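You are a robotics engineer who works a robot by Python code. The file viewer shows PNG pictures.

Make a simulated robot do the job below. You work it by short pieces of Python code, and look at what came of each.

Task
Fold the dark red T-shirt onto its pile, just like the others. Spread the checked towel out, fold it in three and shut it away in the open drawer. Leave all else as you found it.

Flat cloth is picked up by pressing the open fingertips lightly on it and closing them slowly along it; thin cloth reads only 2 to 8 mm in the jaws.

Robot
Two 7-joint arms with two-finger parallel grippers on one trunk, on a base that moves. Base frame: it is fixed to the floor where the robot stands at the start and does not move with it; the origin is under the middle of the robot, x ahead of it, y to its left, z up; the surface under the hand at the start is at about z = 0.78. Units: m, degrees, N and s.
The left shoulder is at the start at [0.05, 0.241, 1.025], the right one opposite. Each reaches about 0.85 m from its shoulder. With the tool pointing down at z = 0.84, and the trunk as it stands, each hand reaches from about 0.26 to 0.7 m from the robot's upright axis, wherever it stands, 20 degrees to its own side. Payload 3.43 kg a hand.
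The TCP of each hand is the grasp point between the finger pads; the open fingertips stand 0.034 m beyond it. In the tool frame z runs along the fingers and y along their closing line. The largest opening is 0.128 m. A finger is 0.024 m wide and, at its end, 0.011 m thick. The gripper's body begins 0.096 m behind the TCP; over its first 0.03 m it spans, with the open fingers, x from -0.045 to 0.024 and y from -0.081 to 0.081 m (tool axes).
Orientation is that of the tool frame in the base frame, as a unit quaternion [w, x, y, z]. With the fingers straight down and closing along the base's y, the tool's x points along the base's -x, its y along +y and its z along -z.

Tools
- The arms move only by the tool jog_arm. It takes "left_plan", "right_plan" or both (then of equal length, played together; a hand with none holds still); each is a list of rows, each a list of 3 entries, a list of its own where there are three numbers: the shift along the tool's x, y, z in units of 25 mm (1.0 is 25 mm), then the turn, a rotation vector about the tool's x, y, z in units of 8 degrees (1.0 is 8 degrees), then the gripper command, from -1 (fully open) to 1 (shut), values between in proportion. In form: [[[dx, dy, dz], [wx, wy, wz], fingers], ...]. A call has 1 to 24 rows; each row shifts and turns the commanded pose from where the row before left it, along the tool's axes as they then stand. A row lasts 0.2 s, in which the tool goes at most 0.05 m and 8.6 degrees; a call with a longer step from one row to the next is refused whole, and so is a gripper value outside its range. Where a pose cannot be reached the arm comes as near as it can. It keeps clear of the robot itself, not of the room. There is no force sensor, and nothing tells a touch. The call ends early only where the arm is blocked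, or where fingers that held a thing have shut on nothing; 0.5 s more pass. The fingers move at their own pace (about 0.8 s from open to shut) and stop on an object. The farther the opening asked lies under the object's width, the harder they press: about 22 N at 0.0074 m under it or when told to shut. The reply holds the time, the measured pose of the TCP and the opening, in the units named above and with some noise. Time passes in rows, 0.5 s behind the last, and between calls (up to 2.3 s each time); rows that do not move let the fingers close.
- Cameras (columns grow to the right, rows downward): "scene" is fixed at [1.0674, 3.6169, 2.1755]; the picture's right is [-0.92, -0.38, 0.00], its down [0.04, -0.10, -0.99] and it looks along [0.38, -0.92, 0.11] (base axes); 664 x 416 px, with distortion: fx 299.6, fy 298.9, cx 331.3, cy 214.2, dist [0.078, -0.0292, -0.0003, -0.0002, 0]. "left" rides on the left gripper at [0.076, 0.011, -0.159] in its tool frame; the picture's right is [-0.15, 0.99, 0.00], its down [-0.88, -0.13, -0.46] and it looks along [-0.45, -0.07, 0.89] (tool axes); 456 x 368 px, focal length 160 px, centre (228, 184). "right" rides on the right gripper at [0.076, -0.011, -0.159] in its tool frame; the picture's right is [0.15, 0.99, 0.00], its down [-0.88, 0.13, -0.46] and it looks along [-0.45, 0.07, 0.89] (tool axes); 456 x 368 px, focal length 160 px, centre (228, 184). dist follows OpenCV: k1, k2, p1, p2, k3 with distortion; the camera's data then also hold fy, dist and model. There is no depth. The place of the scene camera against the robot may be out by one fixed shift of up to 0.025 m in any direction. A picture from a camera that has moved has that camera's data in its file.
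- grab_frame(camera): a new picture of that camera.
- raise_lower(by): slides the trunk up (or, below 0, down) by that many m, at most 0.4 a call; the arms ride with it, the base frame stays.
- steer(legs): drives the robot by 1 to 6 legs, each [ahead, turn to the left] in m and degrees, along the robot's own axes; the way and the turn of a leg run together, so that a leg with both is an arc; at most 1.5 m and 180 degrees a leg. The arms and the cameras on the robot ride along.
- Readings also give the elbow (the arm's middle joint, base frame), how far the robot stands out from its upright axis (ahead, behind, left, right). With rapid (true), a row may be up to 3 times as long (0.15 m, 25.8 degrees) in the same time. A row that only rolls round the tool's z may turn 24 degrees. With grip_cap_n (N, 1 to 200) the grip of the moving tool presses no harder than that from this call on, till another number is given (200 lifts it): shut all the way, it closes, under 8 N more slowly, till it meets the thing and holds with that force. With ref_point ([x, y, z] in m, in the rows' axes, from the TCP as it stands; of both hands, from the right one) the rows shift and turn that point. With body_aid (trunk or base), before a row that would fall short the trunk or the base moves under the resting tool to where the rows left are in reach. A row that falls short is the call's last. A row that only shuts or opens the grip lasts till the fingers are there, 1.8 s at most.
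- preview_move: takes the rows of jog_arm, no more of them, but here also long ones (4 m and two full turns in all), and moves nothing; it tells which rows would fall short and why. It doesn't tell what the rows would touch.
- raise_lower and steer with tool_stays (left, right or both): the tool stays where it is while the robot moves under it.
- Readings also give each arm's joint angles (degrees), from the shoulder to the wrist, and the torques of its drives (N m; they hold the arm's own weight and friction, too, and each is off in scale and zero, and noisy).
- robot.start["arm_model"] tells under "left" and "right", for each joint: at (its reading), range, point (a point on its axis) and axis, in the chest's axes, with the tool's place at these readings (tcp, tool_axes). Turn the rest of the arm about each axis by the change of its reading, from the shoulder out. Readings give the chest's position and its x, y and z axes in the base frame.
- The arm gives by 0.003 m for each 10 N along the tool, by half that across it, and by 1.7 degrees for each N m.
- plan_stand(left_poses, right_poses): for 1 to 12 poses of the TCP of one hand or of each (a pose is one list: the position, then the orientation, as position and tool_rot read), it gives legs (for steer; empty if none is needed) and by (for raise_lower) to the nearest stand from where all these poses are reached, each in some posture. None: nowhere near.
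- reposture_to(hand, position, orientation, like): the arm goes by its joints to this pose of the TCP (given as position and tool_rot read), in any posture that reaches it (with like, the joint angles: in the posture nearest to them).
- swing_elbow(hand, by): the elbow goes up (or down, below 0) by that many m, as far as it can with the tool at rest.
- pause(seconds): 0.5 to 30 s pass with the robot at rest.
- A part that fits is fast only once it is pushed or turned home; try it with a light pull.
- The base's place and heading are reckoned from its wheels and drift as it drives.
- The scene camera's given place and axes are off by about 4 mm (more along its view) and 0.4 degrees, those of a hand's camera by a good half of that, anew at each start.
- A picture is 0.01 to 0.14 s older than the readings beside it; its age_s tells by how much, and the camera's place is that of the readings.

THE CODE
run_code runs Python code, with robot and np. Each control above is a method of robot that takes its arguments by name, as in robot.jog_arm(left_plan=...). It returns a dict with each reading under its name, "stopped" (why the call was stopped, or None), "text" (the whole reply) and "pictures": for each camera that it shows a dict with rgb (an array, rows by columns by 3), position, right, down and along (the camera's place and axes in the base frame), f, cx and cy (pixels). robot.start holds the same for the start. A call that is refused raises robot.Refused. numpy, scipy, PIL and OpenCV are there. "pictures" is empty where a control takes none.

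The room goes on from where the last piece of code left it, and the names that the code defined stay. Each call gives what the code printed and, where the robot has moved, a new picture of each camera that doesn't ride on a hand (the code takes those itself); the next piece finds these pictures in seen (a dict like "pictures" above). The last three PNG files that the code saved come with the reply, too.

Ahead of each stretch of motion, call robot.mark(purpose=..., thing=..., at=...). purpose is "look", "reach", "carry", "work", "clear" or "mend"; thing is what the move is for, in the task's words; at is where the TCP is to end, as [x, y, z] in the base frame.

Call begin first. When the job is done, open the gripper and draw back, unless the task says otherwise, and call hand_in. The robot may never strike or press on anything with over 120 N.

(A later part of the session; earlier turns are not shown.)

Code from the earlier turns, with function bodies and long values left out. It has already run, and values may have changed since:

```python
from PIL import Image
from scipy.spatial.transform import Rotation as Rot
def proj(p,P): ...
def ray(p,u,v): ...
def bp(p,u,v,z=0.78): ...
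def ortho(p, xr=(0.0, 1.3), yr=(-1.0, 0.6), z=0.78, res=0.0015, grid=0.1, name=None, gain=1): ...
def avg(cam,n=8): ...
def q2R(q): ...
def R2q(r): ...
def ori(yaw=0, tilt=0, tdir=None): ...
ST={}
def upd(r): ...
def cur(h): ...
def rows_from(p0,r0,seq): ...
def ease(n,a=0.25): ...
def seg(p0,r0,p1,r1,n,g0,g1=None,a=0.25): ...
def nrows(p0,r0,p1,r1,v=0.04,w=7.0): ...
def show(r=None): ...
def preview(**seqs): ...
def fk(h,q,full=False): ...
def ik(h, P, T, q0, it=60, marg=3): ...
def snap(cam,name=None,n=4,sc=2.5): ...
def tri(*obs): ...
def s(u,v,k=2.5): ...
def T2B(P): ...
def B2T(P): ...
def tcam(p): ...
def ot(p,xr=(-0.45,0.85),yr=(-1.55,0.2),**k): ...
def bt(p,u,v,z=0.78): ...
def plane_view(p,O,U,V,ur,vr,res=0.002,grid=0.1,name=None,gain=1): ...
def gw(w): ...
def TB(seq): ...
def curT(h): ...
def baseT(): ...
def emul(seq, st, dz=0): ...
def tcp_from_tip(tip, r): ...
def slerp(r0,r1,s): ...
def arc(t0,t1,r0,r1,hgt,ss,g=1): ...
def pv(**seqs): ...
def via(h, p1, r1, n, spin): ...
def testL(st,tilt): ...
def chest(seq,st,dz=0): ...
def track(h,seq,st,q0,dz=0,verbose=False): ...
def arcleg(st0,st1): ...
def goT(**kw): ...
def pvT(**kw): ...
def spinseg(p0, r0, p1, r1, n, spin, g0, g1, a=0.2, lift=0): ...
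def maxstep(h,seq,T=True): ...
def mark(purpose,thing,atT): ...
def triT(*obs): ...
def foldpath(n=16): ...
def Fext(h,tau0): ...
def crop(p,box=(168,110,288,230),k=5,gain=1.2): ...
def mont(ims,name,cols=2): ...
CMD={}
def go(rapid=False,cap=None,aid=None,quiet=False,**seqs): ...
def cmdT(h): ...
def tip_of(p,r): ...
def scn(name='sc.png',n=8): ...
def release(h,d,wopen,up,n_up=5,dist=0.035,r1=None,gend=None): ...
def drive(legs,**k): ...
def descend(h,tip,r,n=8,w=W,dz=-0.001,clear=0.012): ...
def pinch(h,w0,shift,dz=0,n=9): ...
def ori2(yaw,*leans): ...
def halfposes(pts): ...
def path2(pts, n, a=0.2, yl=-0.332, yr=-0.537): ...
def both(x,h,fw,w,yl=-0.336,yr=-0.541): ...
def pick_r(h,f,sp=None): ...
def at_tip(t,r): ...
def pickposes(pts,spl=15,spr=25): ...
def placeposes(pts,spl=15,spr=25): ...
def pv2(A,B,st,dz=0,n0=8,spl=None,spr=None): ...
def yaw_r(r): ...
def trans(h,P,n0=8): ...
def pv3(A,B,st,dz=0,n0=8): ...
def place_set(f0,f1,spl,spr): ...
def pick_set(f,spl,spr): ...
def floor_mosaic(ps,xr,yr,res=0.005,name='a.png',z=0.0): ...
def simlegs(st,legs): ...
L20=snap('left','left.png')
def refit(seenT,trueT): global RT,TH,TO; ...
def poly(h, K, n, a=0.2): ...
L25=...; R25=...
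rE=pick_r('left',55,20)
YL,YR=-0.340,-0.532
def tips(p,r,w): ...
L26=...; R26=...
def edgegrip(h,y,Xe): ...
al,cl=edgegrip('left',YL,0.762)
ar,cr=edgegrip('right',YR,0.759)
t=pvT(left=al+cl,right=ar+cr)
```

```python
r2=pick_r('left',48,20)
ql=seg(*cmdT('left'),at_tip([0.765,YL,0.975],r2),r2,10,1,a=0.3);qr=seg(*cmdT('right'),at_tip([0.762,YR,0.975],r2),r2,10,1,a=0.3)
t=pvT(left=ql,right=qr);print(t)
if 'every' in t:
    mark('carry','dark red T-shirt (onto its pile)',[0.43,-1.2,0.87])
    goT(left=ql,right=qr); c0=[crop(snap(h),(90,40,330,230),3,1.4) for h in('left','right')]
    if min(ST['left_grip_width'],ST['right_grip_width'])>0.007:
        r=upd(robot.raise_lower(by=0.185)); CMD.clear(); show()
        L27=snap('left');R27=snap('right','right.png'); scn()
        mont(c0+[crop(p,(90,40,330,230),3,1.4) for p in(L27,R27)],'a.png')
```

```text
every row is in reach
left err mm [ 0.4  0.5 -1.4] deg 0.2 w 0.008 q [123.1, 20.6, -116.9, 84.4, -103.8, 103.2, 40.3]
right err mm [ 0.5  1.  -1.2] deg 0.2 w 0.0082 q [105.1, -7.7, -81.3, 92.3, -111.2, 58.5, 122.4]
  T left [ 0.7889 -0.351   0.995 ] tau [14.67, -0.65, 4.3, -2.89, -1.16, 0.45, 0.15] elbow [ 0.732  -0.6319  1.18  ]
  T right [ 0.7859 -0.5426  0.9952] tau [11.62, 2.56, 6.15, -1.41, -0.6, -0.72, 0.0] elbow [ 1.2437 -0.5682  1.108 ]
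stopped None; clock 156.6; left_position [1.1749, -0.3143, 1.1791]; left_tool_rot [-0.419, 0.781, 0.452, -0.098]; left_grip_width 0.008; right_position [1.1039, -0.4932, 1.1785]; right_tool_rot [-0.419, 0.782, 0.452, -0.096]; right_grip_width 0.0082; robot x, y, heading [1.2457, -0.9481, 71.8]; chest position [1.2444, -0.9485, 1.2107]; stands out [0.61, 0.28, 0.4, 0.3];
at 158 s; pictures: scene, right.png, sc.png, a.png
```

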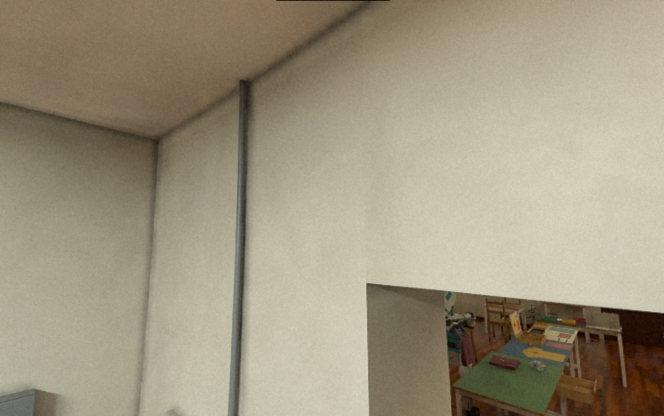

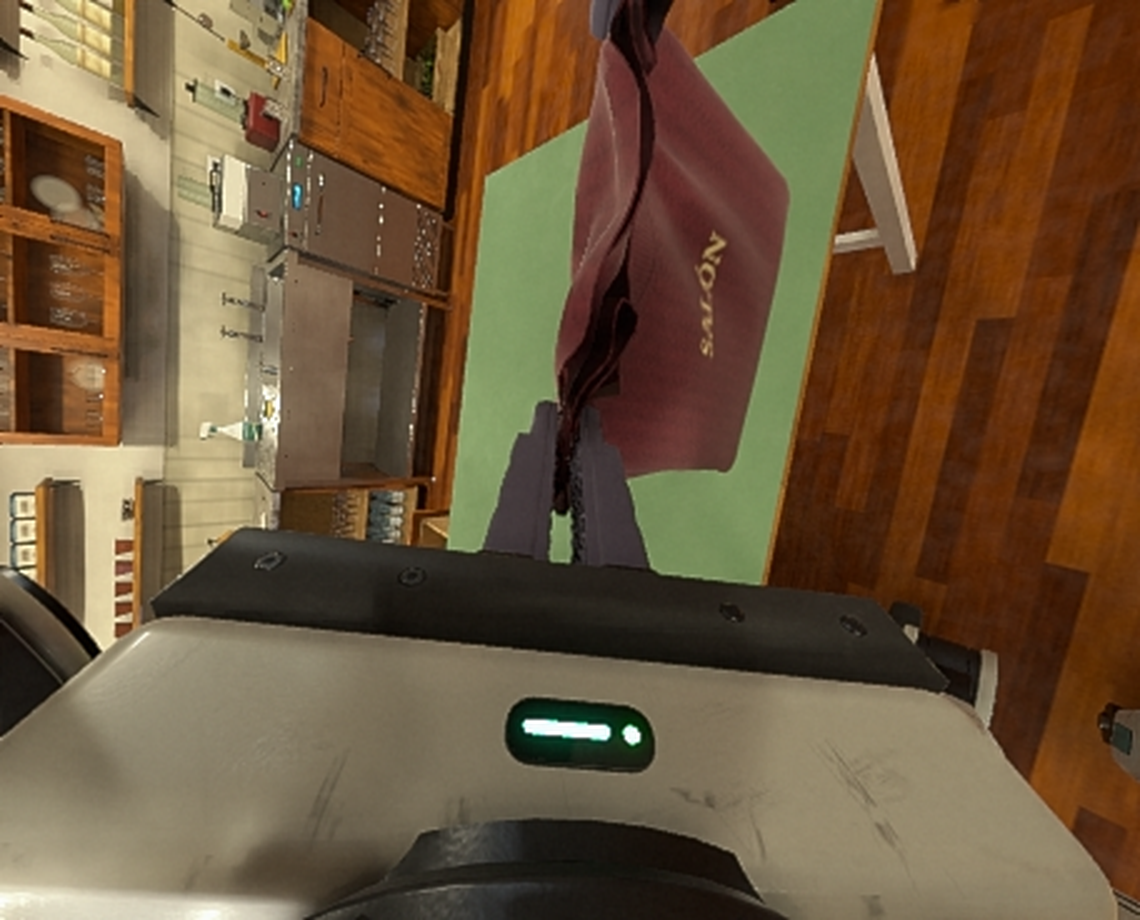

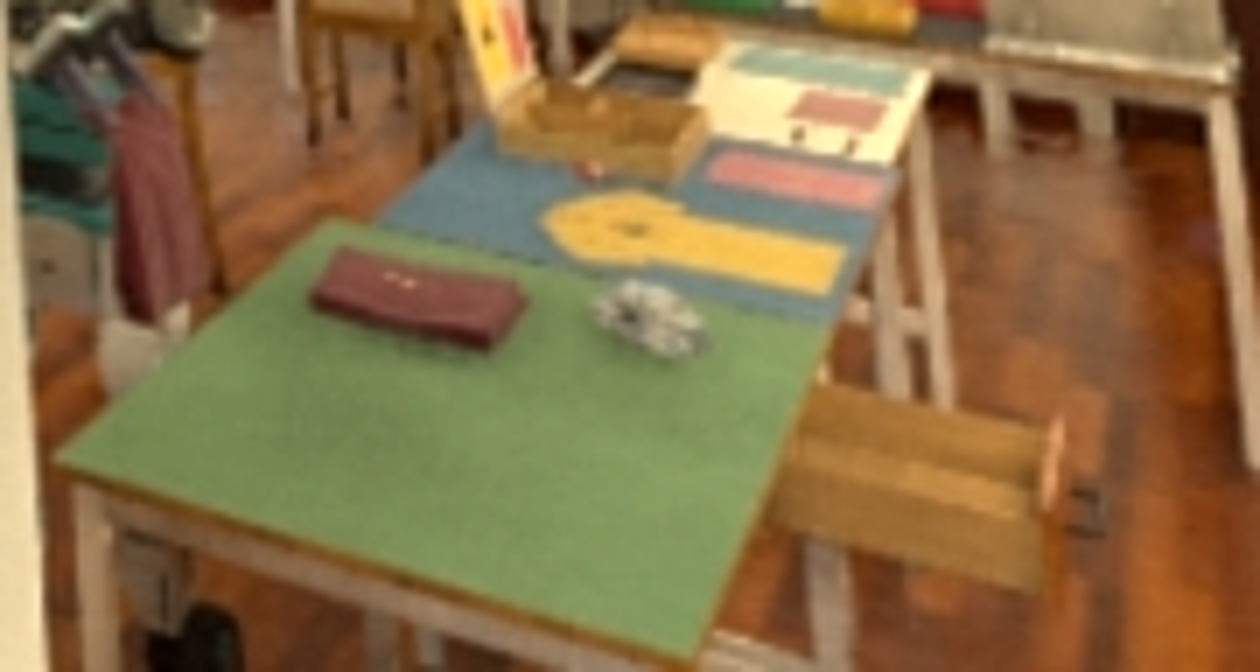

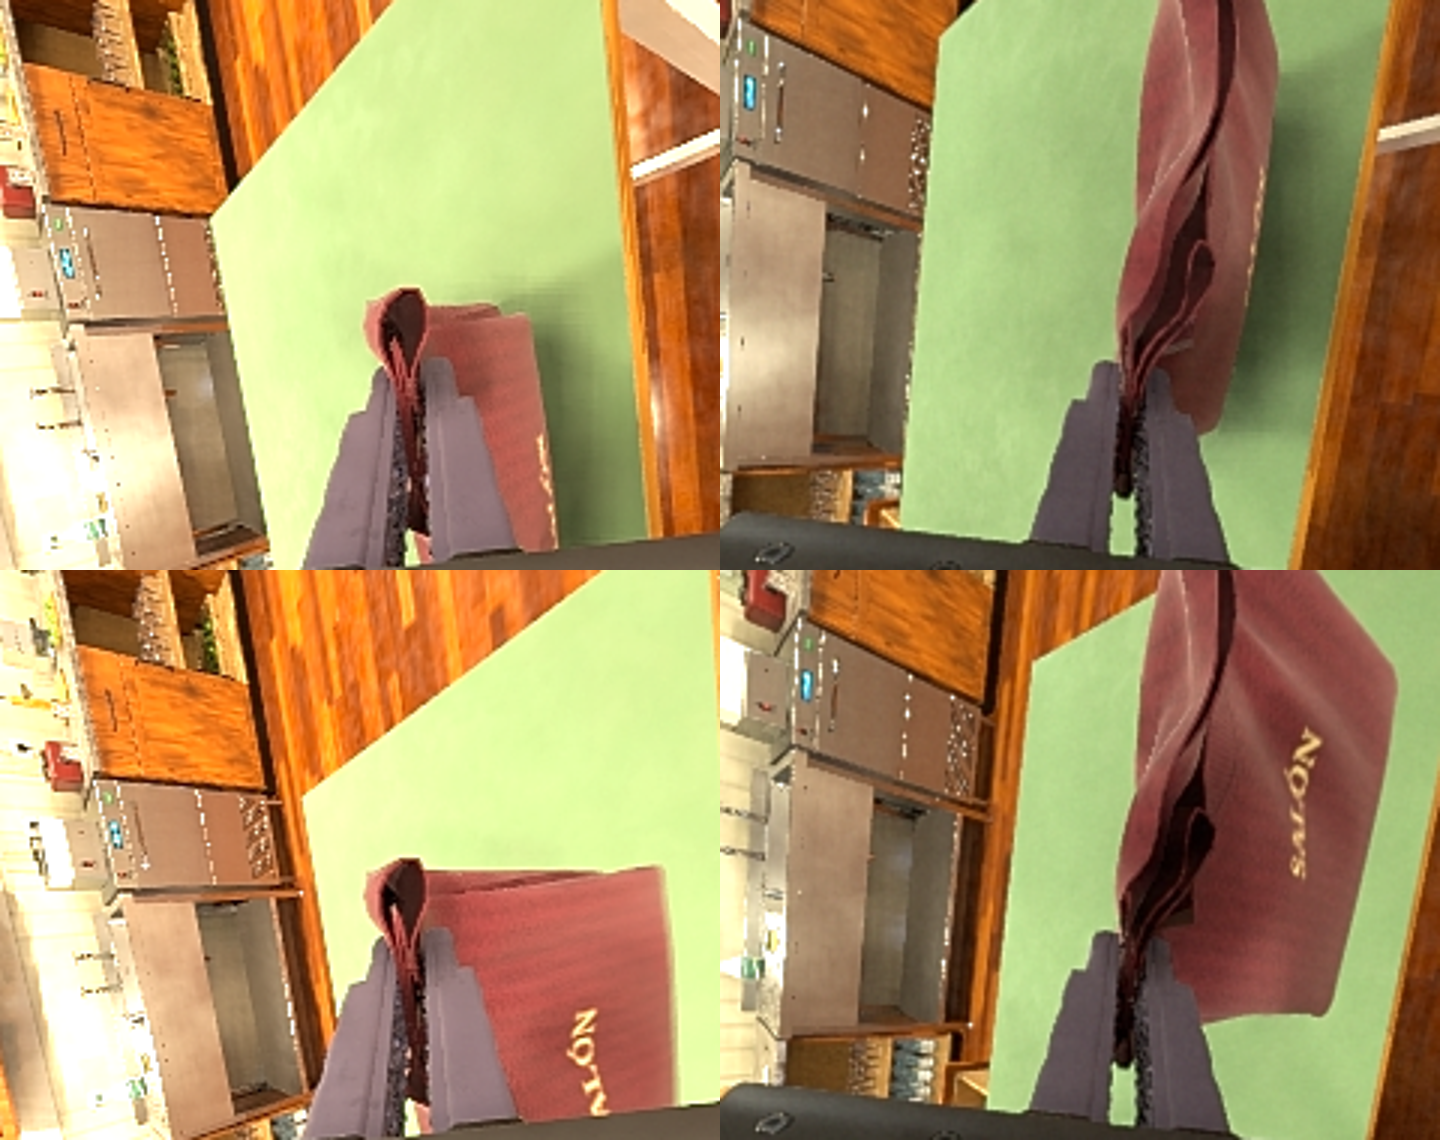

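```python
def toRobot(P):
    x,y,a=ST['robot x, y, heading']; return Rot.from_euler('z',-a,degrees=True).apply(np.array(P)-[x,y,0])
def hit_y(p,u,v,y0):
    a=toRobot(p['position']);b=toRobot(p['position']+ray(p,u,v)); return a+(b-a)*(y0-a[1])/(b[1]-a[1])
Image.fromarray(np.clip(R27['rgb'][215:330,330:456]*1.8,0,255).astype(np.uint8)).resize((882,805),Image.BICUBIC).save('a.png')
for uv in[(995,655),(915,628),(895,605),(1100,712)]:
    print(uv,[hit_y(R27,*s(*uv),y) for y in(0.075,0.185,0.23)])
print('wheel',[hit_y(L25,*s(*uv),0.22) for uv in[(800,190),(930,160)]],[toRobot(bp(L25,*s(*uv),z=0.1)) for uv in[(800,200),(800,178),(930,178),(930,145)]])
print('table leg',[bt(L25,*s(*uv),z=0) for uv in[(982,233),(980,252)]],[bt(L20,*s(*uv),z=0) for uv in[(990,358),(988,374)]])
print(B2T(toRobot([0,0,0])*0+np.r_[ST['robot x, y, heading'][:2],0]))
```

```text
(995, 655) [array([0.0933, 0.075 , 0.3276]), array([0.5216, 0.185 , 1.6982]), array([0.6969, 0.23  , 2.2589])]
(915, 628) [array([1.3834, 0.075 , 4.4713]), array([0.0048, 0.185 , 0.0383]), array([-0.5591,  0.23  , -1.7752])]
(895, 605) [array([0.7713, 0.075 , 2.6388]), array([0.25  , 0.185 , 0.7724]), array([0.0368, 0.23  , 0.0089])]
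(1100, 712) [array([0.2597, 0.075 , 0.9037]), array([0.455 , 0.185 , 1.4674]), array([0.5349, 0.23  , 1.698 ])]
wheel [array([0.4092, 0.22  , 0.8873]), array([0.3795, 0.22  , 0.9017])] [array([0.0253, 0.2157, 0.1   ]), array([0.0279, 0.1785, 0.1   ]), array([-0.22  ,  0.2261,  0.1   ]), array([-0.2088,  0.1717,  0.1   ])]
table leg [array([ 0.7423, -1.3661,  0.    ]), array([ 0.7026, -1.3739,  0.    ])] [array([ 0.7411, -1.3764,  0.    ]), array([ 0.6983, -1.3736,  0.    ])]
[ 1.0799 -0.9182  0.    ]
at 158 s; pictures: a.png
```

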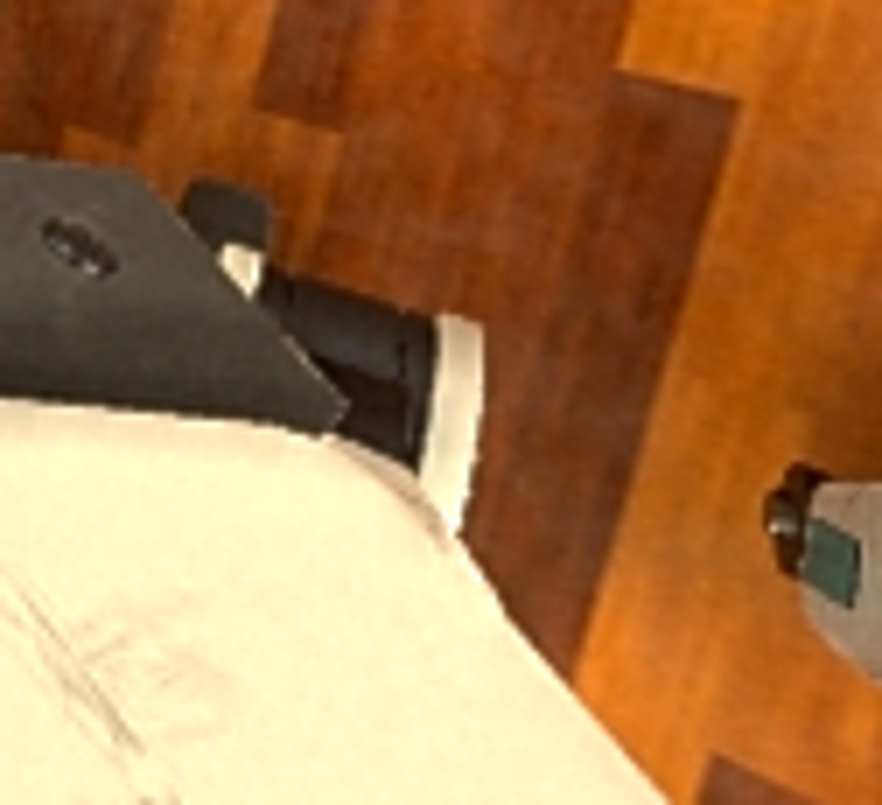

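```python
def place_r(f,sp=20,yaw=0): return Rot.from_euler('z',yaw,degrees=True)*ori2(0,(sp,180),(f,90))
def pair(c,z,r,yaw=0,half=0.096):
    u=np.array([np.cos(np.radians(yaw)),np.sin(np.radians(yaw)),0]); c=np.array([c[0],c[1],z])
    return (at_tip(c-u*half,r),r,1),(at_tip(c+u*half,r),r,1)
def carry_rows(st,c1,z1,f1,n=18,sp=20):
    # from the present grips to the start pose of stand st, all in the present base frame
    A1,B1=[emul([P],st)[0] for P in pair(c1,z1,place_r(f1,sp))]
    tipB=lambda p,r:p+0.034*r.as_matrix()[:,2]
    a0,b0=tipB(*cur('left')),tipB(*cur('right'));a1,b1=tipB(*A1[:2]),tipB(*B1[:2])
    y0=np.arctan2(*(b0-a0)[[1,0]]);y1=np.arctan2(*(b1-a1)[[1,0]]);dy=(y1-y0+np.pi)%(2*np.pi)-np.pi
    A=[];B=[]
    for s_ in ease(n,0.3):
        c=(a0+b0)/2*(1-s_)+(a1+b1)/2*s_; y=y0+dy*s_; u=np.array([np.cos(y),np.sin(y),0])*0.096
        r=Rot.from_euler('z',y)*ori2(0,(20+(sp-20)*s_,180),(-48+(f1+48)*s_,90))
        A.append((at_tip(c-u,r),r,1));B.append((at_tip(c+u,r),r,1))
    return A,B,np.degrees(dy)
LAY=[(-0.865,1.115,42),(-0.95,1.06,40),(-1.05,0.99,37),(-1.12,0.92,34),(-1.17,0.845,32),(-1.205,0.855,32),(-1.21,0.93,25)]
for st in[(1.0,-1.36,148),(1.0,-1.32,150),(1.0,-1.40,140),(1.0,-1.28,155),(1.02,-1.34,148)]:
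    for f0 in(42,52):
        A,B,dy=carry_rows(st,(0.52,-0.86),1.16,f0,12)
        P=[pair((0.525,y),z,place_r(f+(f0-42)*max(0,(z-0.9)/0.2))) for y,z,f in LAY]
        t=pv(left=A+emul([a for a,b in P],st),right=B+emul([b for a,b in P],st))
        print(st,f0,round(dy),'\n      '.join(l[:150] for l in t.split('\n')))
```

```text
(1.0, -1.36, 148) 42 35 left hand would fall short: row 6, 7, 8, 9, 10, 11, 12 (row 6: the arm would meet the other arm; short by 0.016 m and 4.0 degrees; another posture of 
      right hand would fall short: row 6 (row 6: the arm would meet the other arm; short by 0.019 m and 4.0 degrees; another posture of the arm reaches the 
(1.0, -1.36, 148) 52 35 every row is in reach
(1.0, -1.32, 150) 42 33 right hand would fall short: row 18 (row 18: the arm would meet the robot's body; short by 0.032 m and 0.0 degrees; another posture of the arm reaches
(1.0, -1.32, 150) 52 33 right hand would fall short: row 18 (row 18: the arm would meet the robot's body; short by 0.036 m and 0.0 degrees; another posture of the arm reaches
(1.0, -1.4, 140) 42 43 left hand would fall short: row 5, 6, 7, 8, 9, 10, 11, 12 (row 5: the arm would meet the other arm; short by 0.028 m and 8.0 degrees; the last pose is
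      right hand would fall short: row 5 (row 5: the arm would meet the other arm; short by 0.052 m and 10.0 degrees; another posture of the arm reaches the
(1.0, -1.4, 140) 52 43 left hand would fall short: row 6 (row 6: the arm would meet the other arm; short by 0.028 m and 9.0 degrees; the last pose is in reach with the trunk
      right hand would fall short: row 5, 6 (row 5: the arm would meet the other arm; short by 0.005 m and 1.0 degrees; another posture of the arm reaches t
(1.0, -1.28, 155) 42 28 right hand would fall short: row 17, 18, 19 (row 17: the arm would meet the robot's body; short by 0.02 m and 0.0 degrees; another posture of the arm 
(1.0, -1.28, 155) 52 28 right hand would fall short: row 17, 18, 19 (row 17: the arm would meet the robot's body; short by 0.022 m and 1.0 degrees; no clear posture reaches t
(1.02, -1.34, 148) 42 35 left hand would fall short: row 6, 7, 8, 9 (row 6: the arm would meet the other arm; short by 0.024 m and 6.0 degrees; the last pose is in reach with 
      right hand would fall short: row 6, 18 (row 6: the arm would meet the other arm; short by 0.018 m and 4.0 degrees; another posture of the arm reaches 
(1.02, -1.34, 148) 52 35 right hand would fall short: row 18 (row 18: the arm would meet the robot's body; short by 0.024 m and 0.0 degrees; another posture of the arm reaches
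at 158 s; pictures: scene
```

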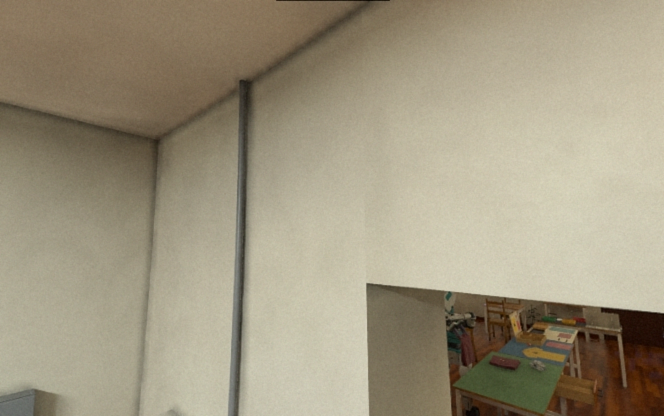

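```python
SP=(1.0,-1.36,148)
A,B,dy=carry_rows(SP,(0.52,-0.865),1.155,54,17)
print(maxstep('left',A,False),maxstep('right',B,False))
for st in[SP,(1.015,-1.37,147),(0.99,-1.345,149),(1.015,-1.35,149),(0.99,-1.375,147)]:
    P=[pair((0.525,y),z,place_r(f+14*max(0,(z-0.9)/0.2))) for y,z,f in LAY]
    t=pv(left=A+emul([a for a,b in P],st),right=B+emul([b for a,b in P],st)); print(st,'\n      '.join(l[:150] for l in t.split('\n')))
legs=[[-0.42,0],[-0.15,55.4],[0.19,0]];print(simlegs(baseT(),legs))
```

```text
(np.float64(0.02958140933933409), np.float64(8.108478236996845)) (np.float64(0.038113599473296074), np.float64(8.108478236996845))
(1.0, -1.36, 148) every row is in reach
(1.015, -1.37, 147) every row is in reach
(0.99, -1.345, 149) every row is in reach
(1.015, -1.35, 149) every row is in reach
(0.99, -1.375, 147) every row is in reach
[array([ 1.099, -1.338, 92.579]), array([  1.172,  -1.462, 147.979]), array([  1.01 ,  -1.362, 147.979])]
at 158 s; pictures: scene
```

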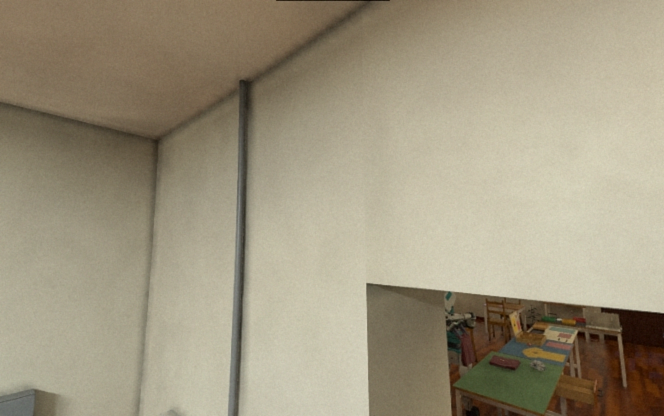

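```python
go(left=A,right=B)
print(ST['left_grip_width'],ST['right_grip_width'])
if min(ST['left_grip_width'],ST['right_grip_width'])>0.006:
    drive([[-0.42,0],[-0.15,55.4],[0.195,0]])
    print(tip_of(*curT('left')),tip_of(*curT('right')))
    L28=snap('left','left.png',n=1);R28=snap('right','right.png',n=1); scn();
```

```text
left err mm [ 0.1 -1.7  0.2] deg 0.5 w 0.0078 q [101.6, 0.2, -92.7, 48.9, -97.9, 41.8, 98.5]
right err mm [-0.3 -0.1  2. ] deg 0.2 w 0.0082 q [122.0, 27.6, -109.7, 107.2, -117.5, 96.8, 32.0]
0.0078 0.0082
stopped stopped in leg 3: the robot was blocked (the scanner: something stands in the base's way); the commanded pose is now the measured one base [  1.023  -1.384 147.779] out [0.76, 0.28, 0.29, 0.43]
[ 0.4528 -0.8854  1.1531] [ 0.643  -0.8851  1.1549]
at 176 s; pictures: scene, left.png, right.png, sc.png
```

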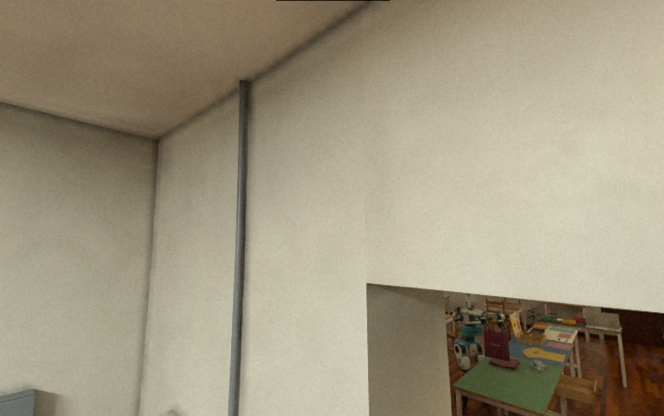

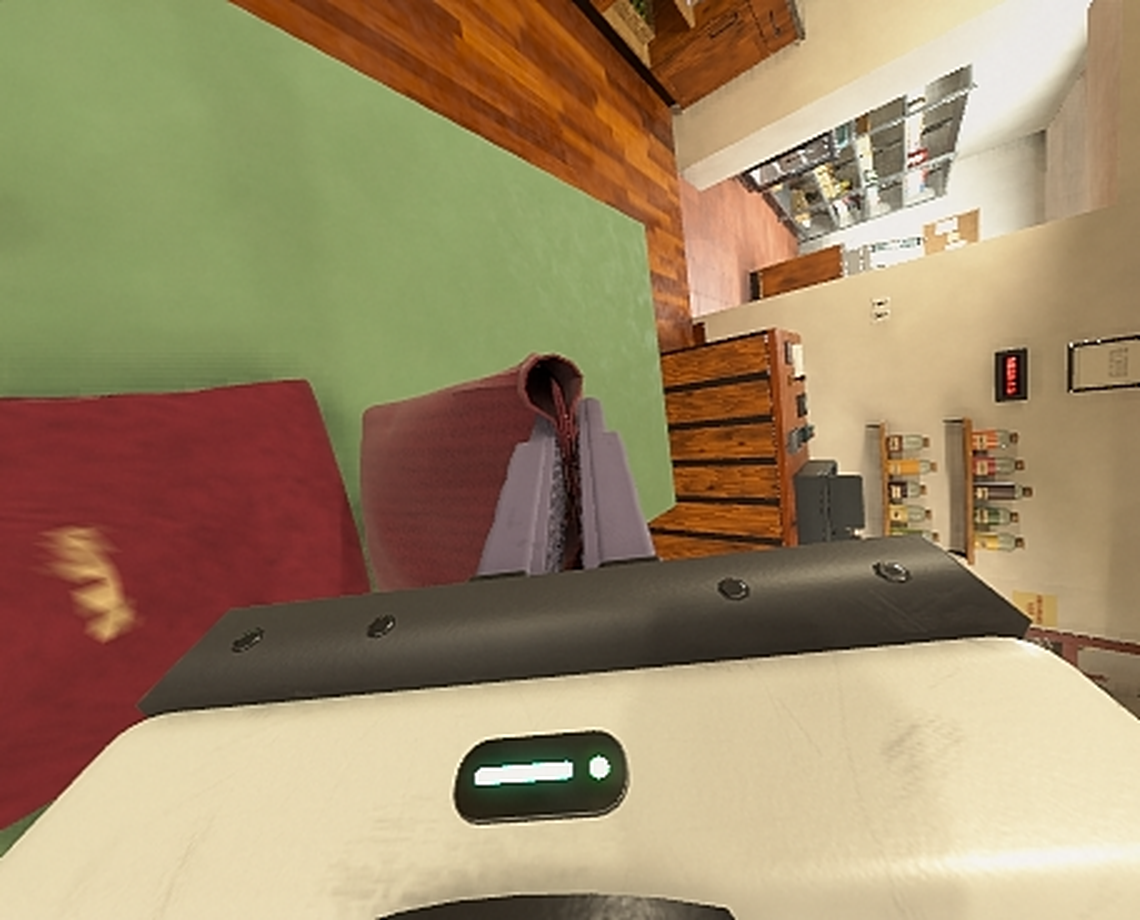

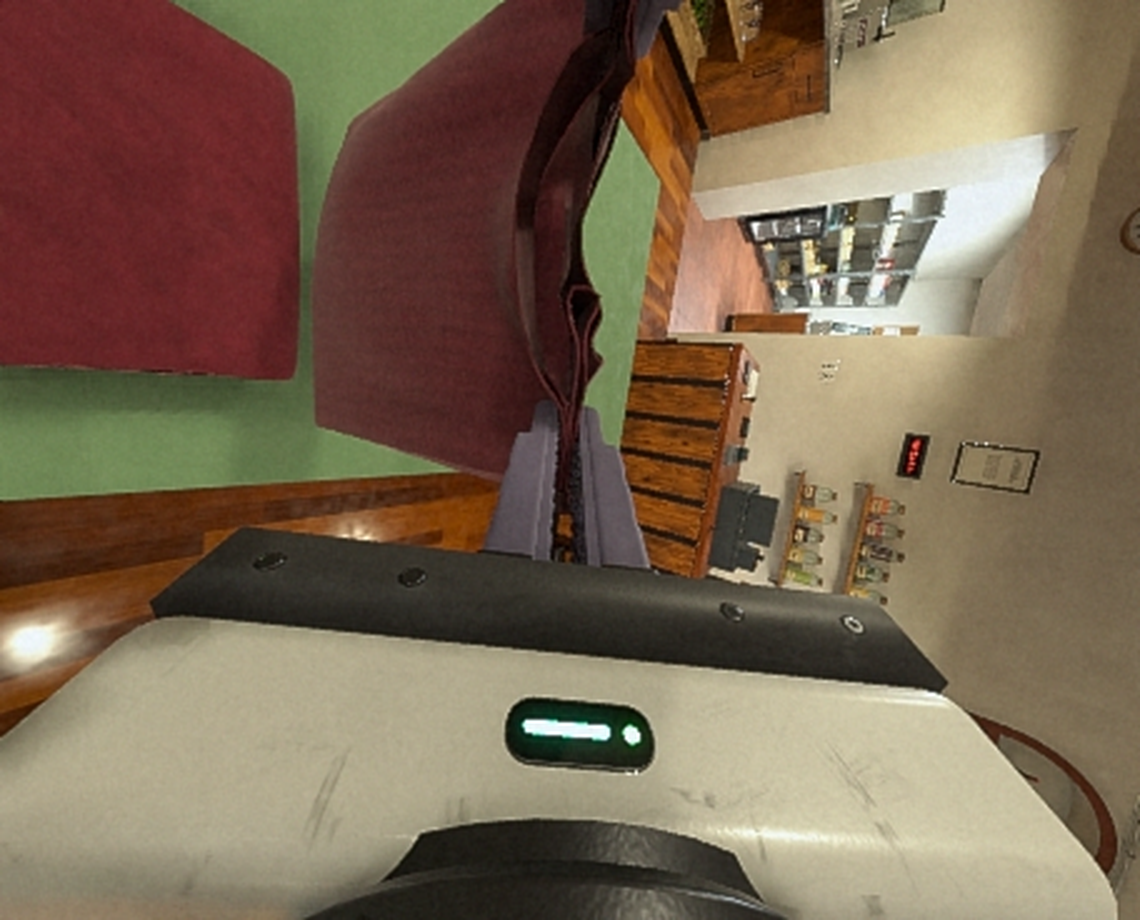

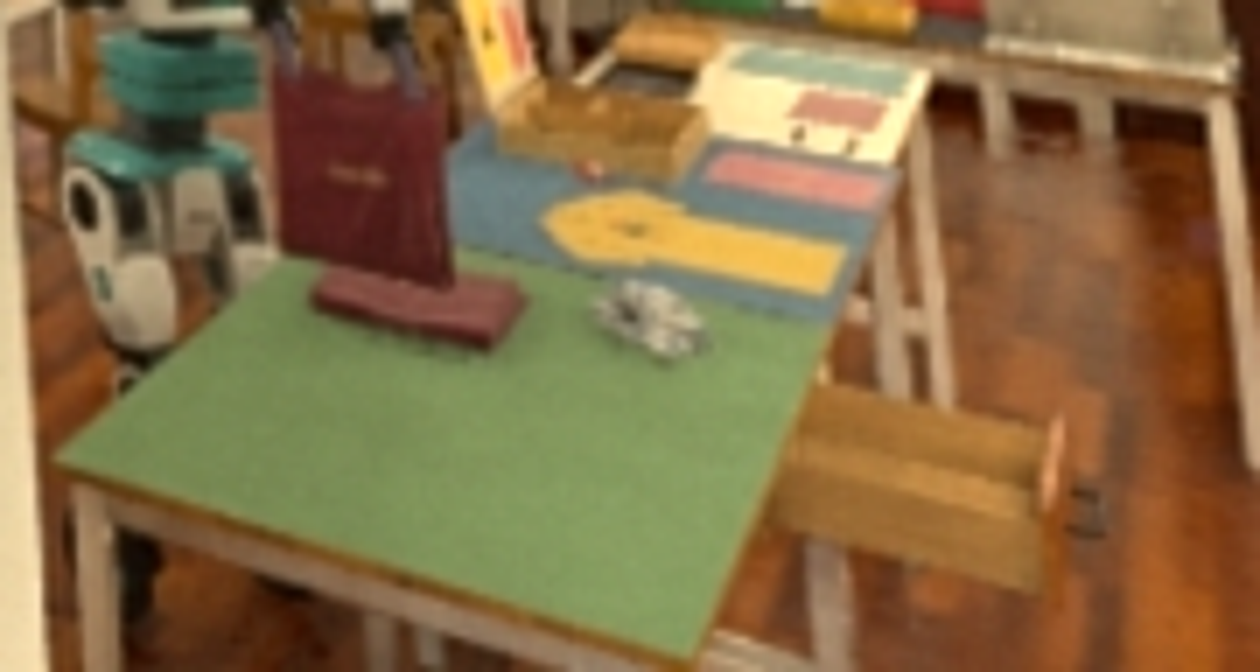

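```python
L28=snap('left',n=3);R28=snap('right',n=3)
print('table FL',bt(L28,*s(645,224)),'front edge',bt(L28,*s(228,0)),'far-left',bt(L28,*s(675,508)),'far edge',bt(R28,*s(0,500)),bt(R28,*s(455,471)))
print('pile corner near-front',triT((L28,307,380),(R28,290,80)),'pile far corner',bt(R28,*s(293,378),z=0.803))
print('fold bottom front',triT((L28,364,411),(R28,350,124)))
mont([ot(L28,(0.25,0.85),(-1.35,-0.7),z=0.807,res=0.001,grid=0.05),ot(R28,(0.25,0.85),(-1.35,-0.7),z=0.807,res=0.001,grid=0.05,gain=1.4)],'b.png',2)
```

```text
table FL [-0.0114 -0.0026  0.78  ] front edge [-0.0061 -0.8718  0.78  ] far-left [ 0.7651 -0.0126  0.78  ] far edge [ 0.757  -1.0395  0.78  ] [ 0.7557 -0.6186  0.78  ]
pile corner near-front (array([ 0.3761, -0.8839,  0.8048]), np.float64(0.4)) pile far corner [ 0.6421 -0.8663  0.803 ]
fold bottom front (array([ 0.4186, -0.8648,  0.8771]), np.float64(0.1))
at 176 s; pictures: b.png
```

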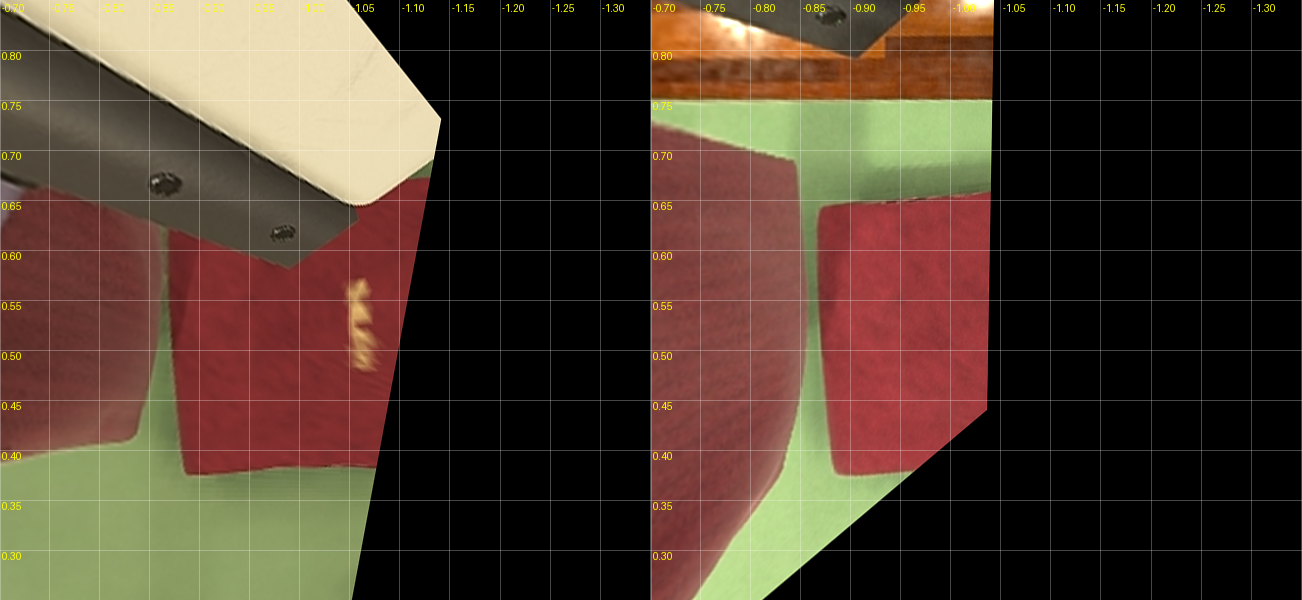

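```python
from scipy.interpolate import PchipInterpolator
def lay(K,n,a=0.2):
    K=np.array(K,float); d=np.r_[0,np.cumsum(np.linalg.norm(np.diff(K[:,:3],axis=0),axis=1))]; f=PchipInterpolator(d/d[-1],K); A=[];B=[]
    for s_ in ease(n,a):
        x,y,z,fw,yaw,sp=f(s_); P,Q=pair((x,y),z,place_r(fw,sp,yaw),yaw); A.append(P);B.append(Q)
    return A,B
tl=curT('left')[0]+0.034*curT('left')[1].as_matrix()[:,2];tr=curT('right')[0]+0.034*curT('right')[1].as_matrix()[:,2];print(tl,tr)
K1=[(0.548,-0.885,1.157,54,0,20),(0.520,-0.895,1.14,56,2,22),(0.514,-0.900,1.118,56,3,22)]
K2=[(0.514,-0.900,1.118,56,3,22),(0.514,-0.912,1.098,55,3,22),(0.518,-0.968,1.054,51,3,22),(0.522,-1.05,0.985,45,3,21),(0.525,-1.12,0.912,38,3,20),(0.527,-1.16,0.865,35,3,20),(0.528,-1.178,0.84,34,3,20)]
A1,B1=lay(K1,5,0.4);A2,B2=lay(K2,17,0.2)
print(pvT(left=A1+A2,right=B1+B2))
```

```text
[ 0.4528 -0.8854  1.1555] [ 0.643  -0.8851  1.1573]
every row is in reach
at 176 s; pictures: scene
```

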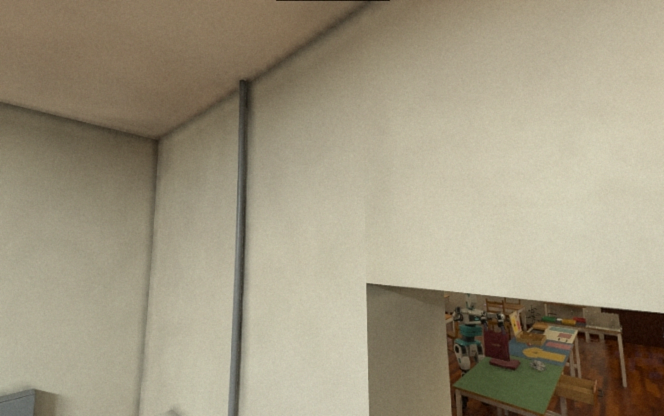

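```python
A1,B1=lay(K1,7,0.45)
goT(left=A1,right=B1)
L29=snap('left','left.png',n=1);R29=snap('right','right.png',n=1)
mont([ot(L29,(0.25,0.85),(-1.25,-0.7),z=0.812,res=0.001,grid=0.05),ot(R29,(0.25,0.85),(-1.25,-0.7),z=0.812,res=0.001,grid=0.05,gain=1.4)],'b.png',2)
```

```text
left err mm [0.2 0.1 0.1] deg 0.5 w 0.0078 q [99.1, 4.6, -97.8, 54.7, -108.8, 36.5, 111.6]
right err mm [-0.6  0.2 -0.7] deg 0.2 w 0.0082 q [116.8, 24.6, -112.6, 106.4, -125.6, 92.1, 34.5]
  T left [ 0.4323 -0.9303  1.1357] tau [17.65, 0.56, 5.42, -1.63, -0.51, -0.85, 0.16] elbow [ 0.5926 -1.4003  1.257 ]
  T right [ 0.6233 -0.9204  1.1349] tau [13.74, 0.01, 5.04, -2.48, -0.88, 0.41, -0.06] elbow [ 0.9504 -0.9169  1.334 ]
at 178 s; pictures: scene, left.png, right.png, b.png
```

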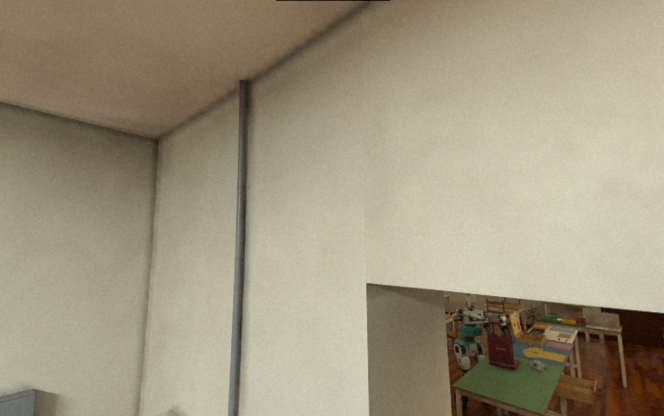

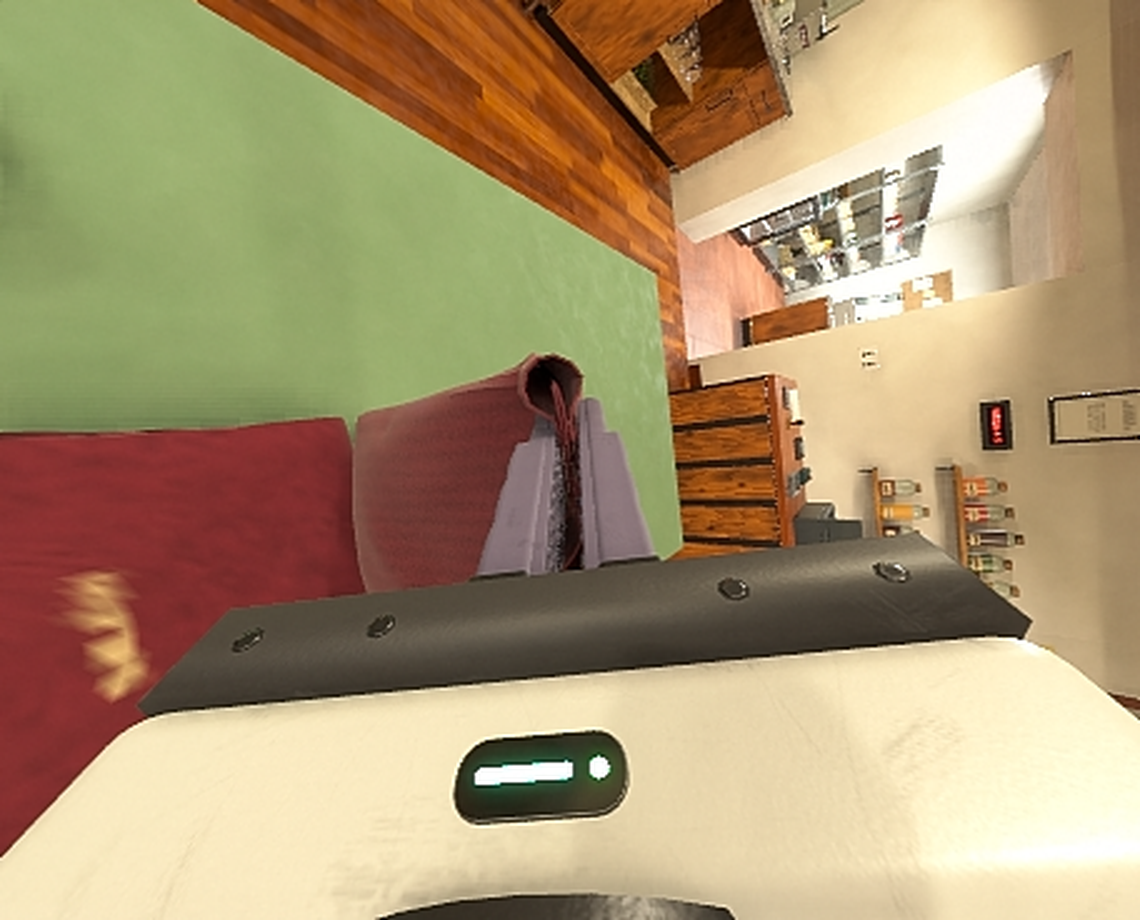

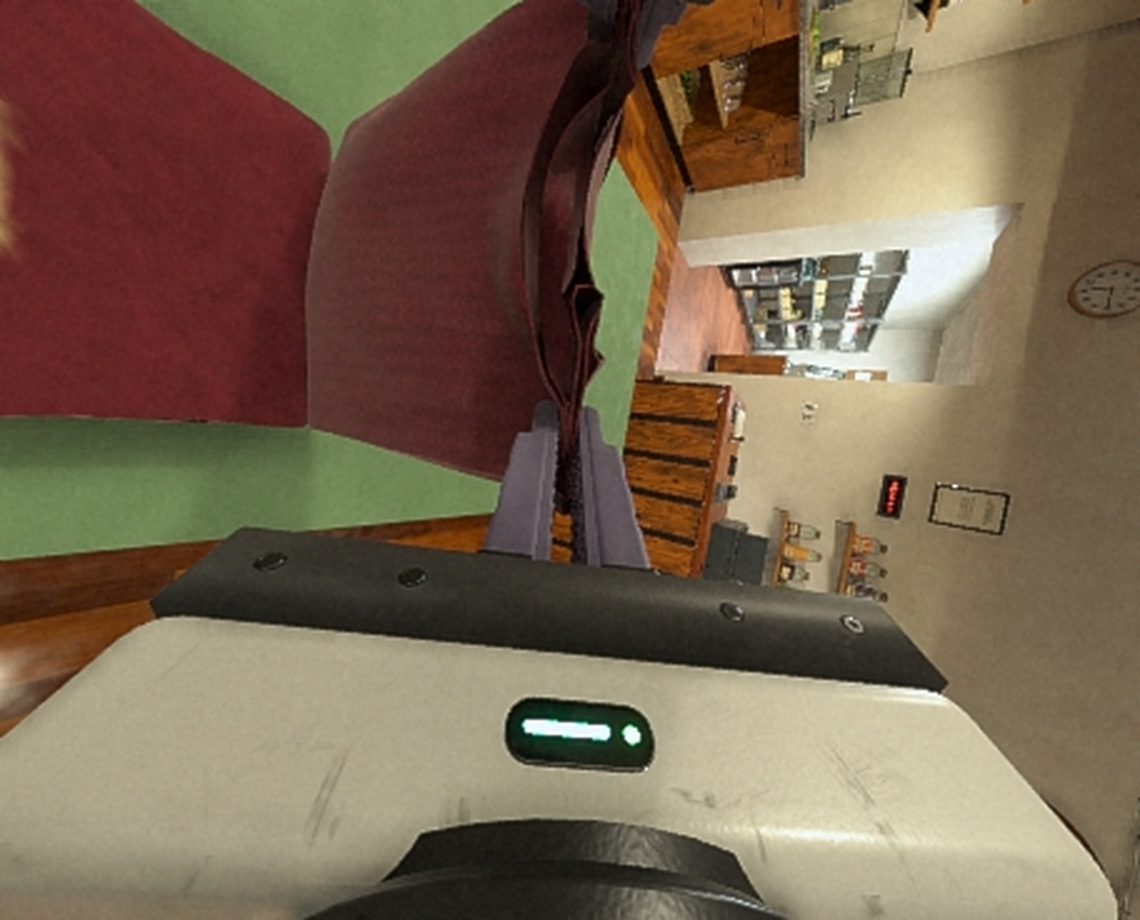

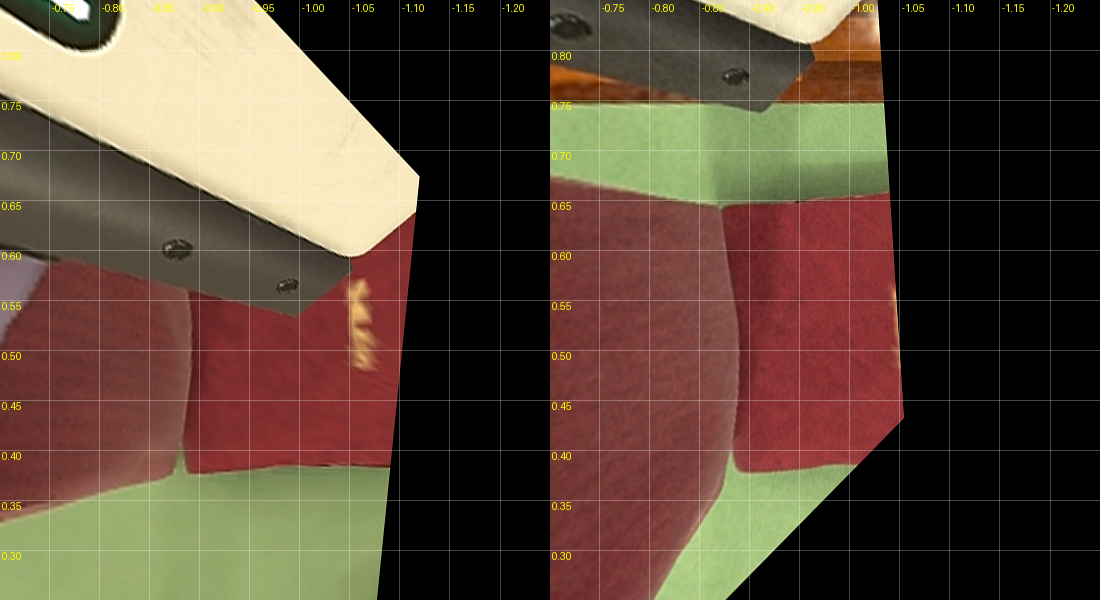

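```python
K2[1]=(0.514,-0.916,1.098,55,3,22)
A2,B2=lay(K2,19,0.22)
mark('carry','dark red T-shirt (onto its pile)',A2[-1][0])
goT(left=A2,right=B2)
L30=snap('left','left.png');R30=snap('right','right.png');scn();
```

```text
left err mm [0.2 0.9 0.9] deg 0.7 w 0.0084 q [86.3, 40.7, -115.0, 97.3, -136.3, 36.6, 126.9]
right err mm [-0.2  0.1 -0.4] deg 0.2 w 0.0088 q [84.2, -9.8, -114.9, 93.0, -127.6, 92.2, 70.0]
  T left [ 0.4446 -1.1994  0.8674] tau [12.05, 0.87, 3.8, 0.31, -0.17, 0.42, 0.01] elbow [ 0.5465 -1.5889  1.186 ]
  T right [ 0.6362 -1.1902  0.8661] tau [10.98, -1.75, 4.84, 0.07, -0.3, 0.04, 0.01] elbow [ 0.8208 -1.0517  1.171 ]
at 188 s; pictures: scene, left.png, right.png, sc.png
```

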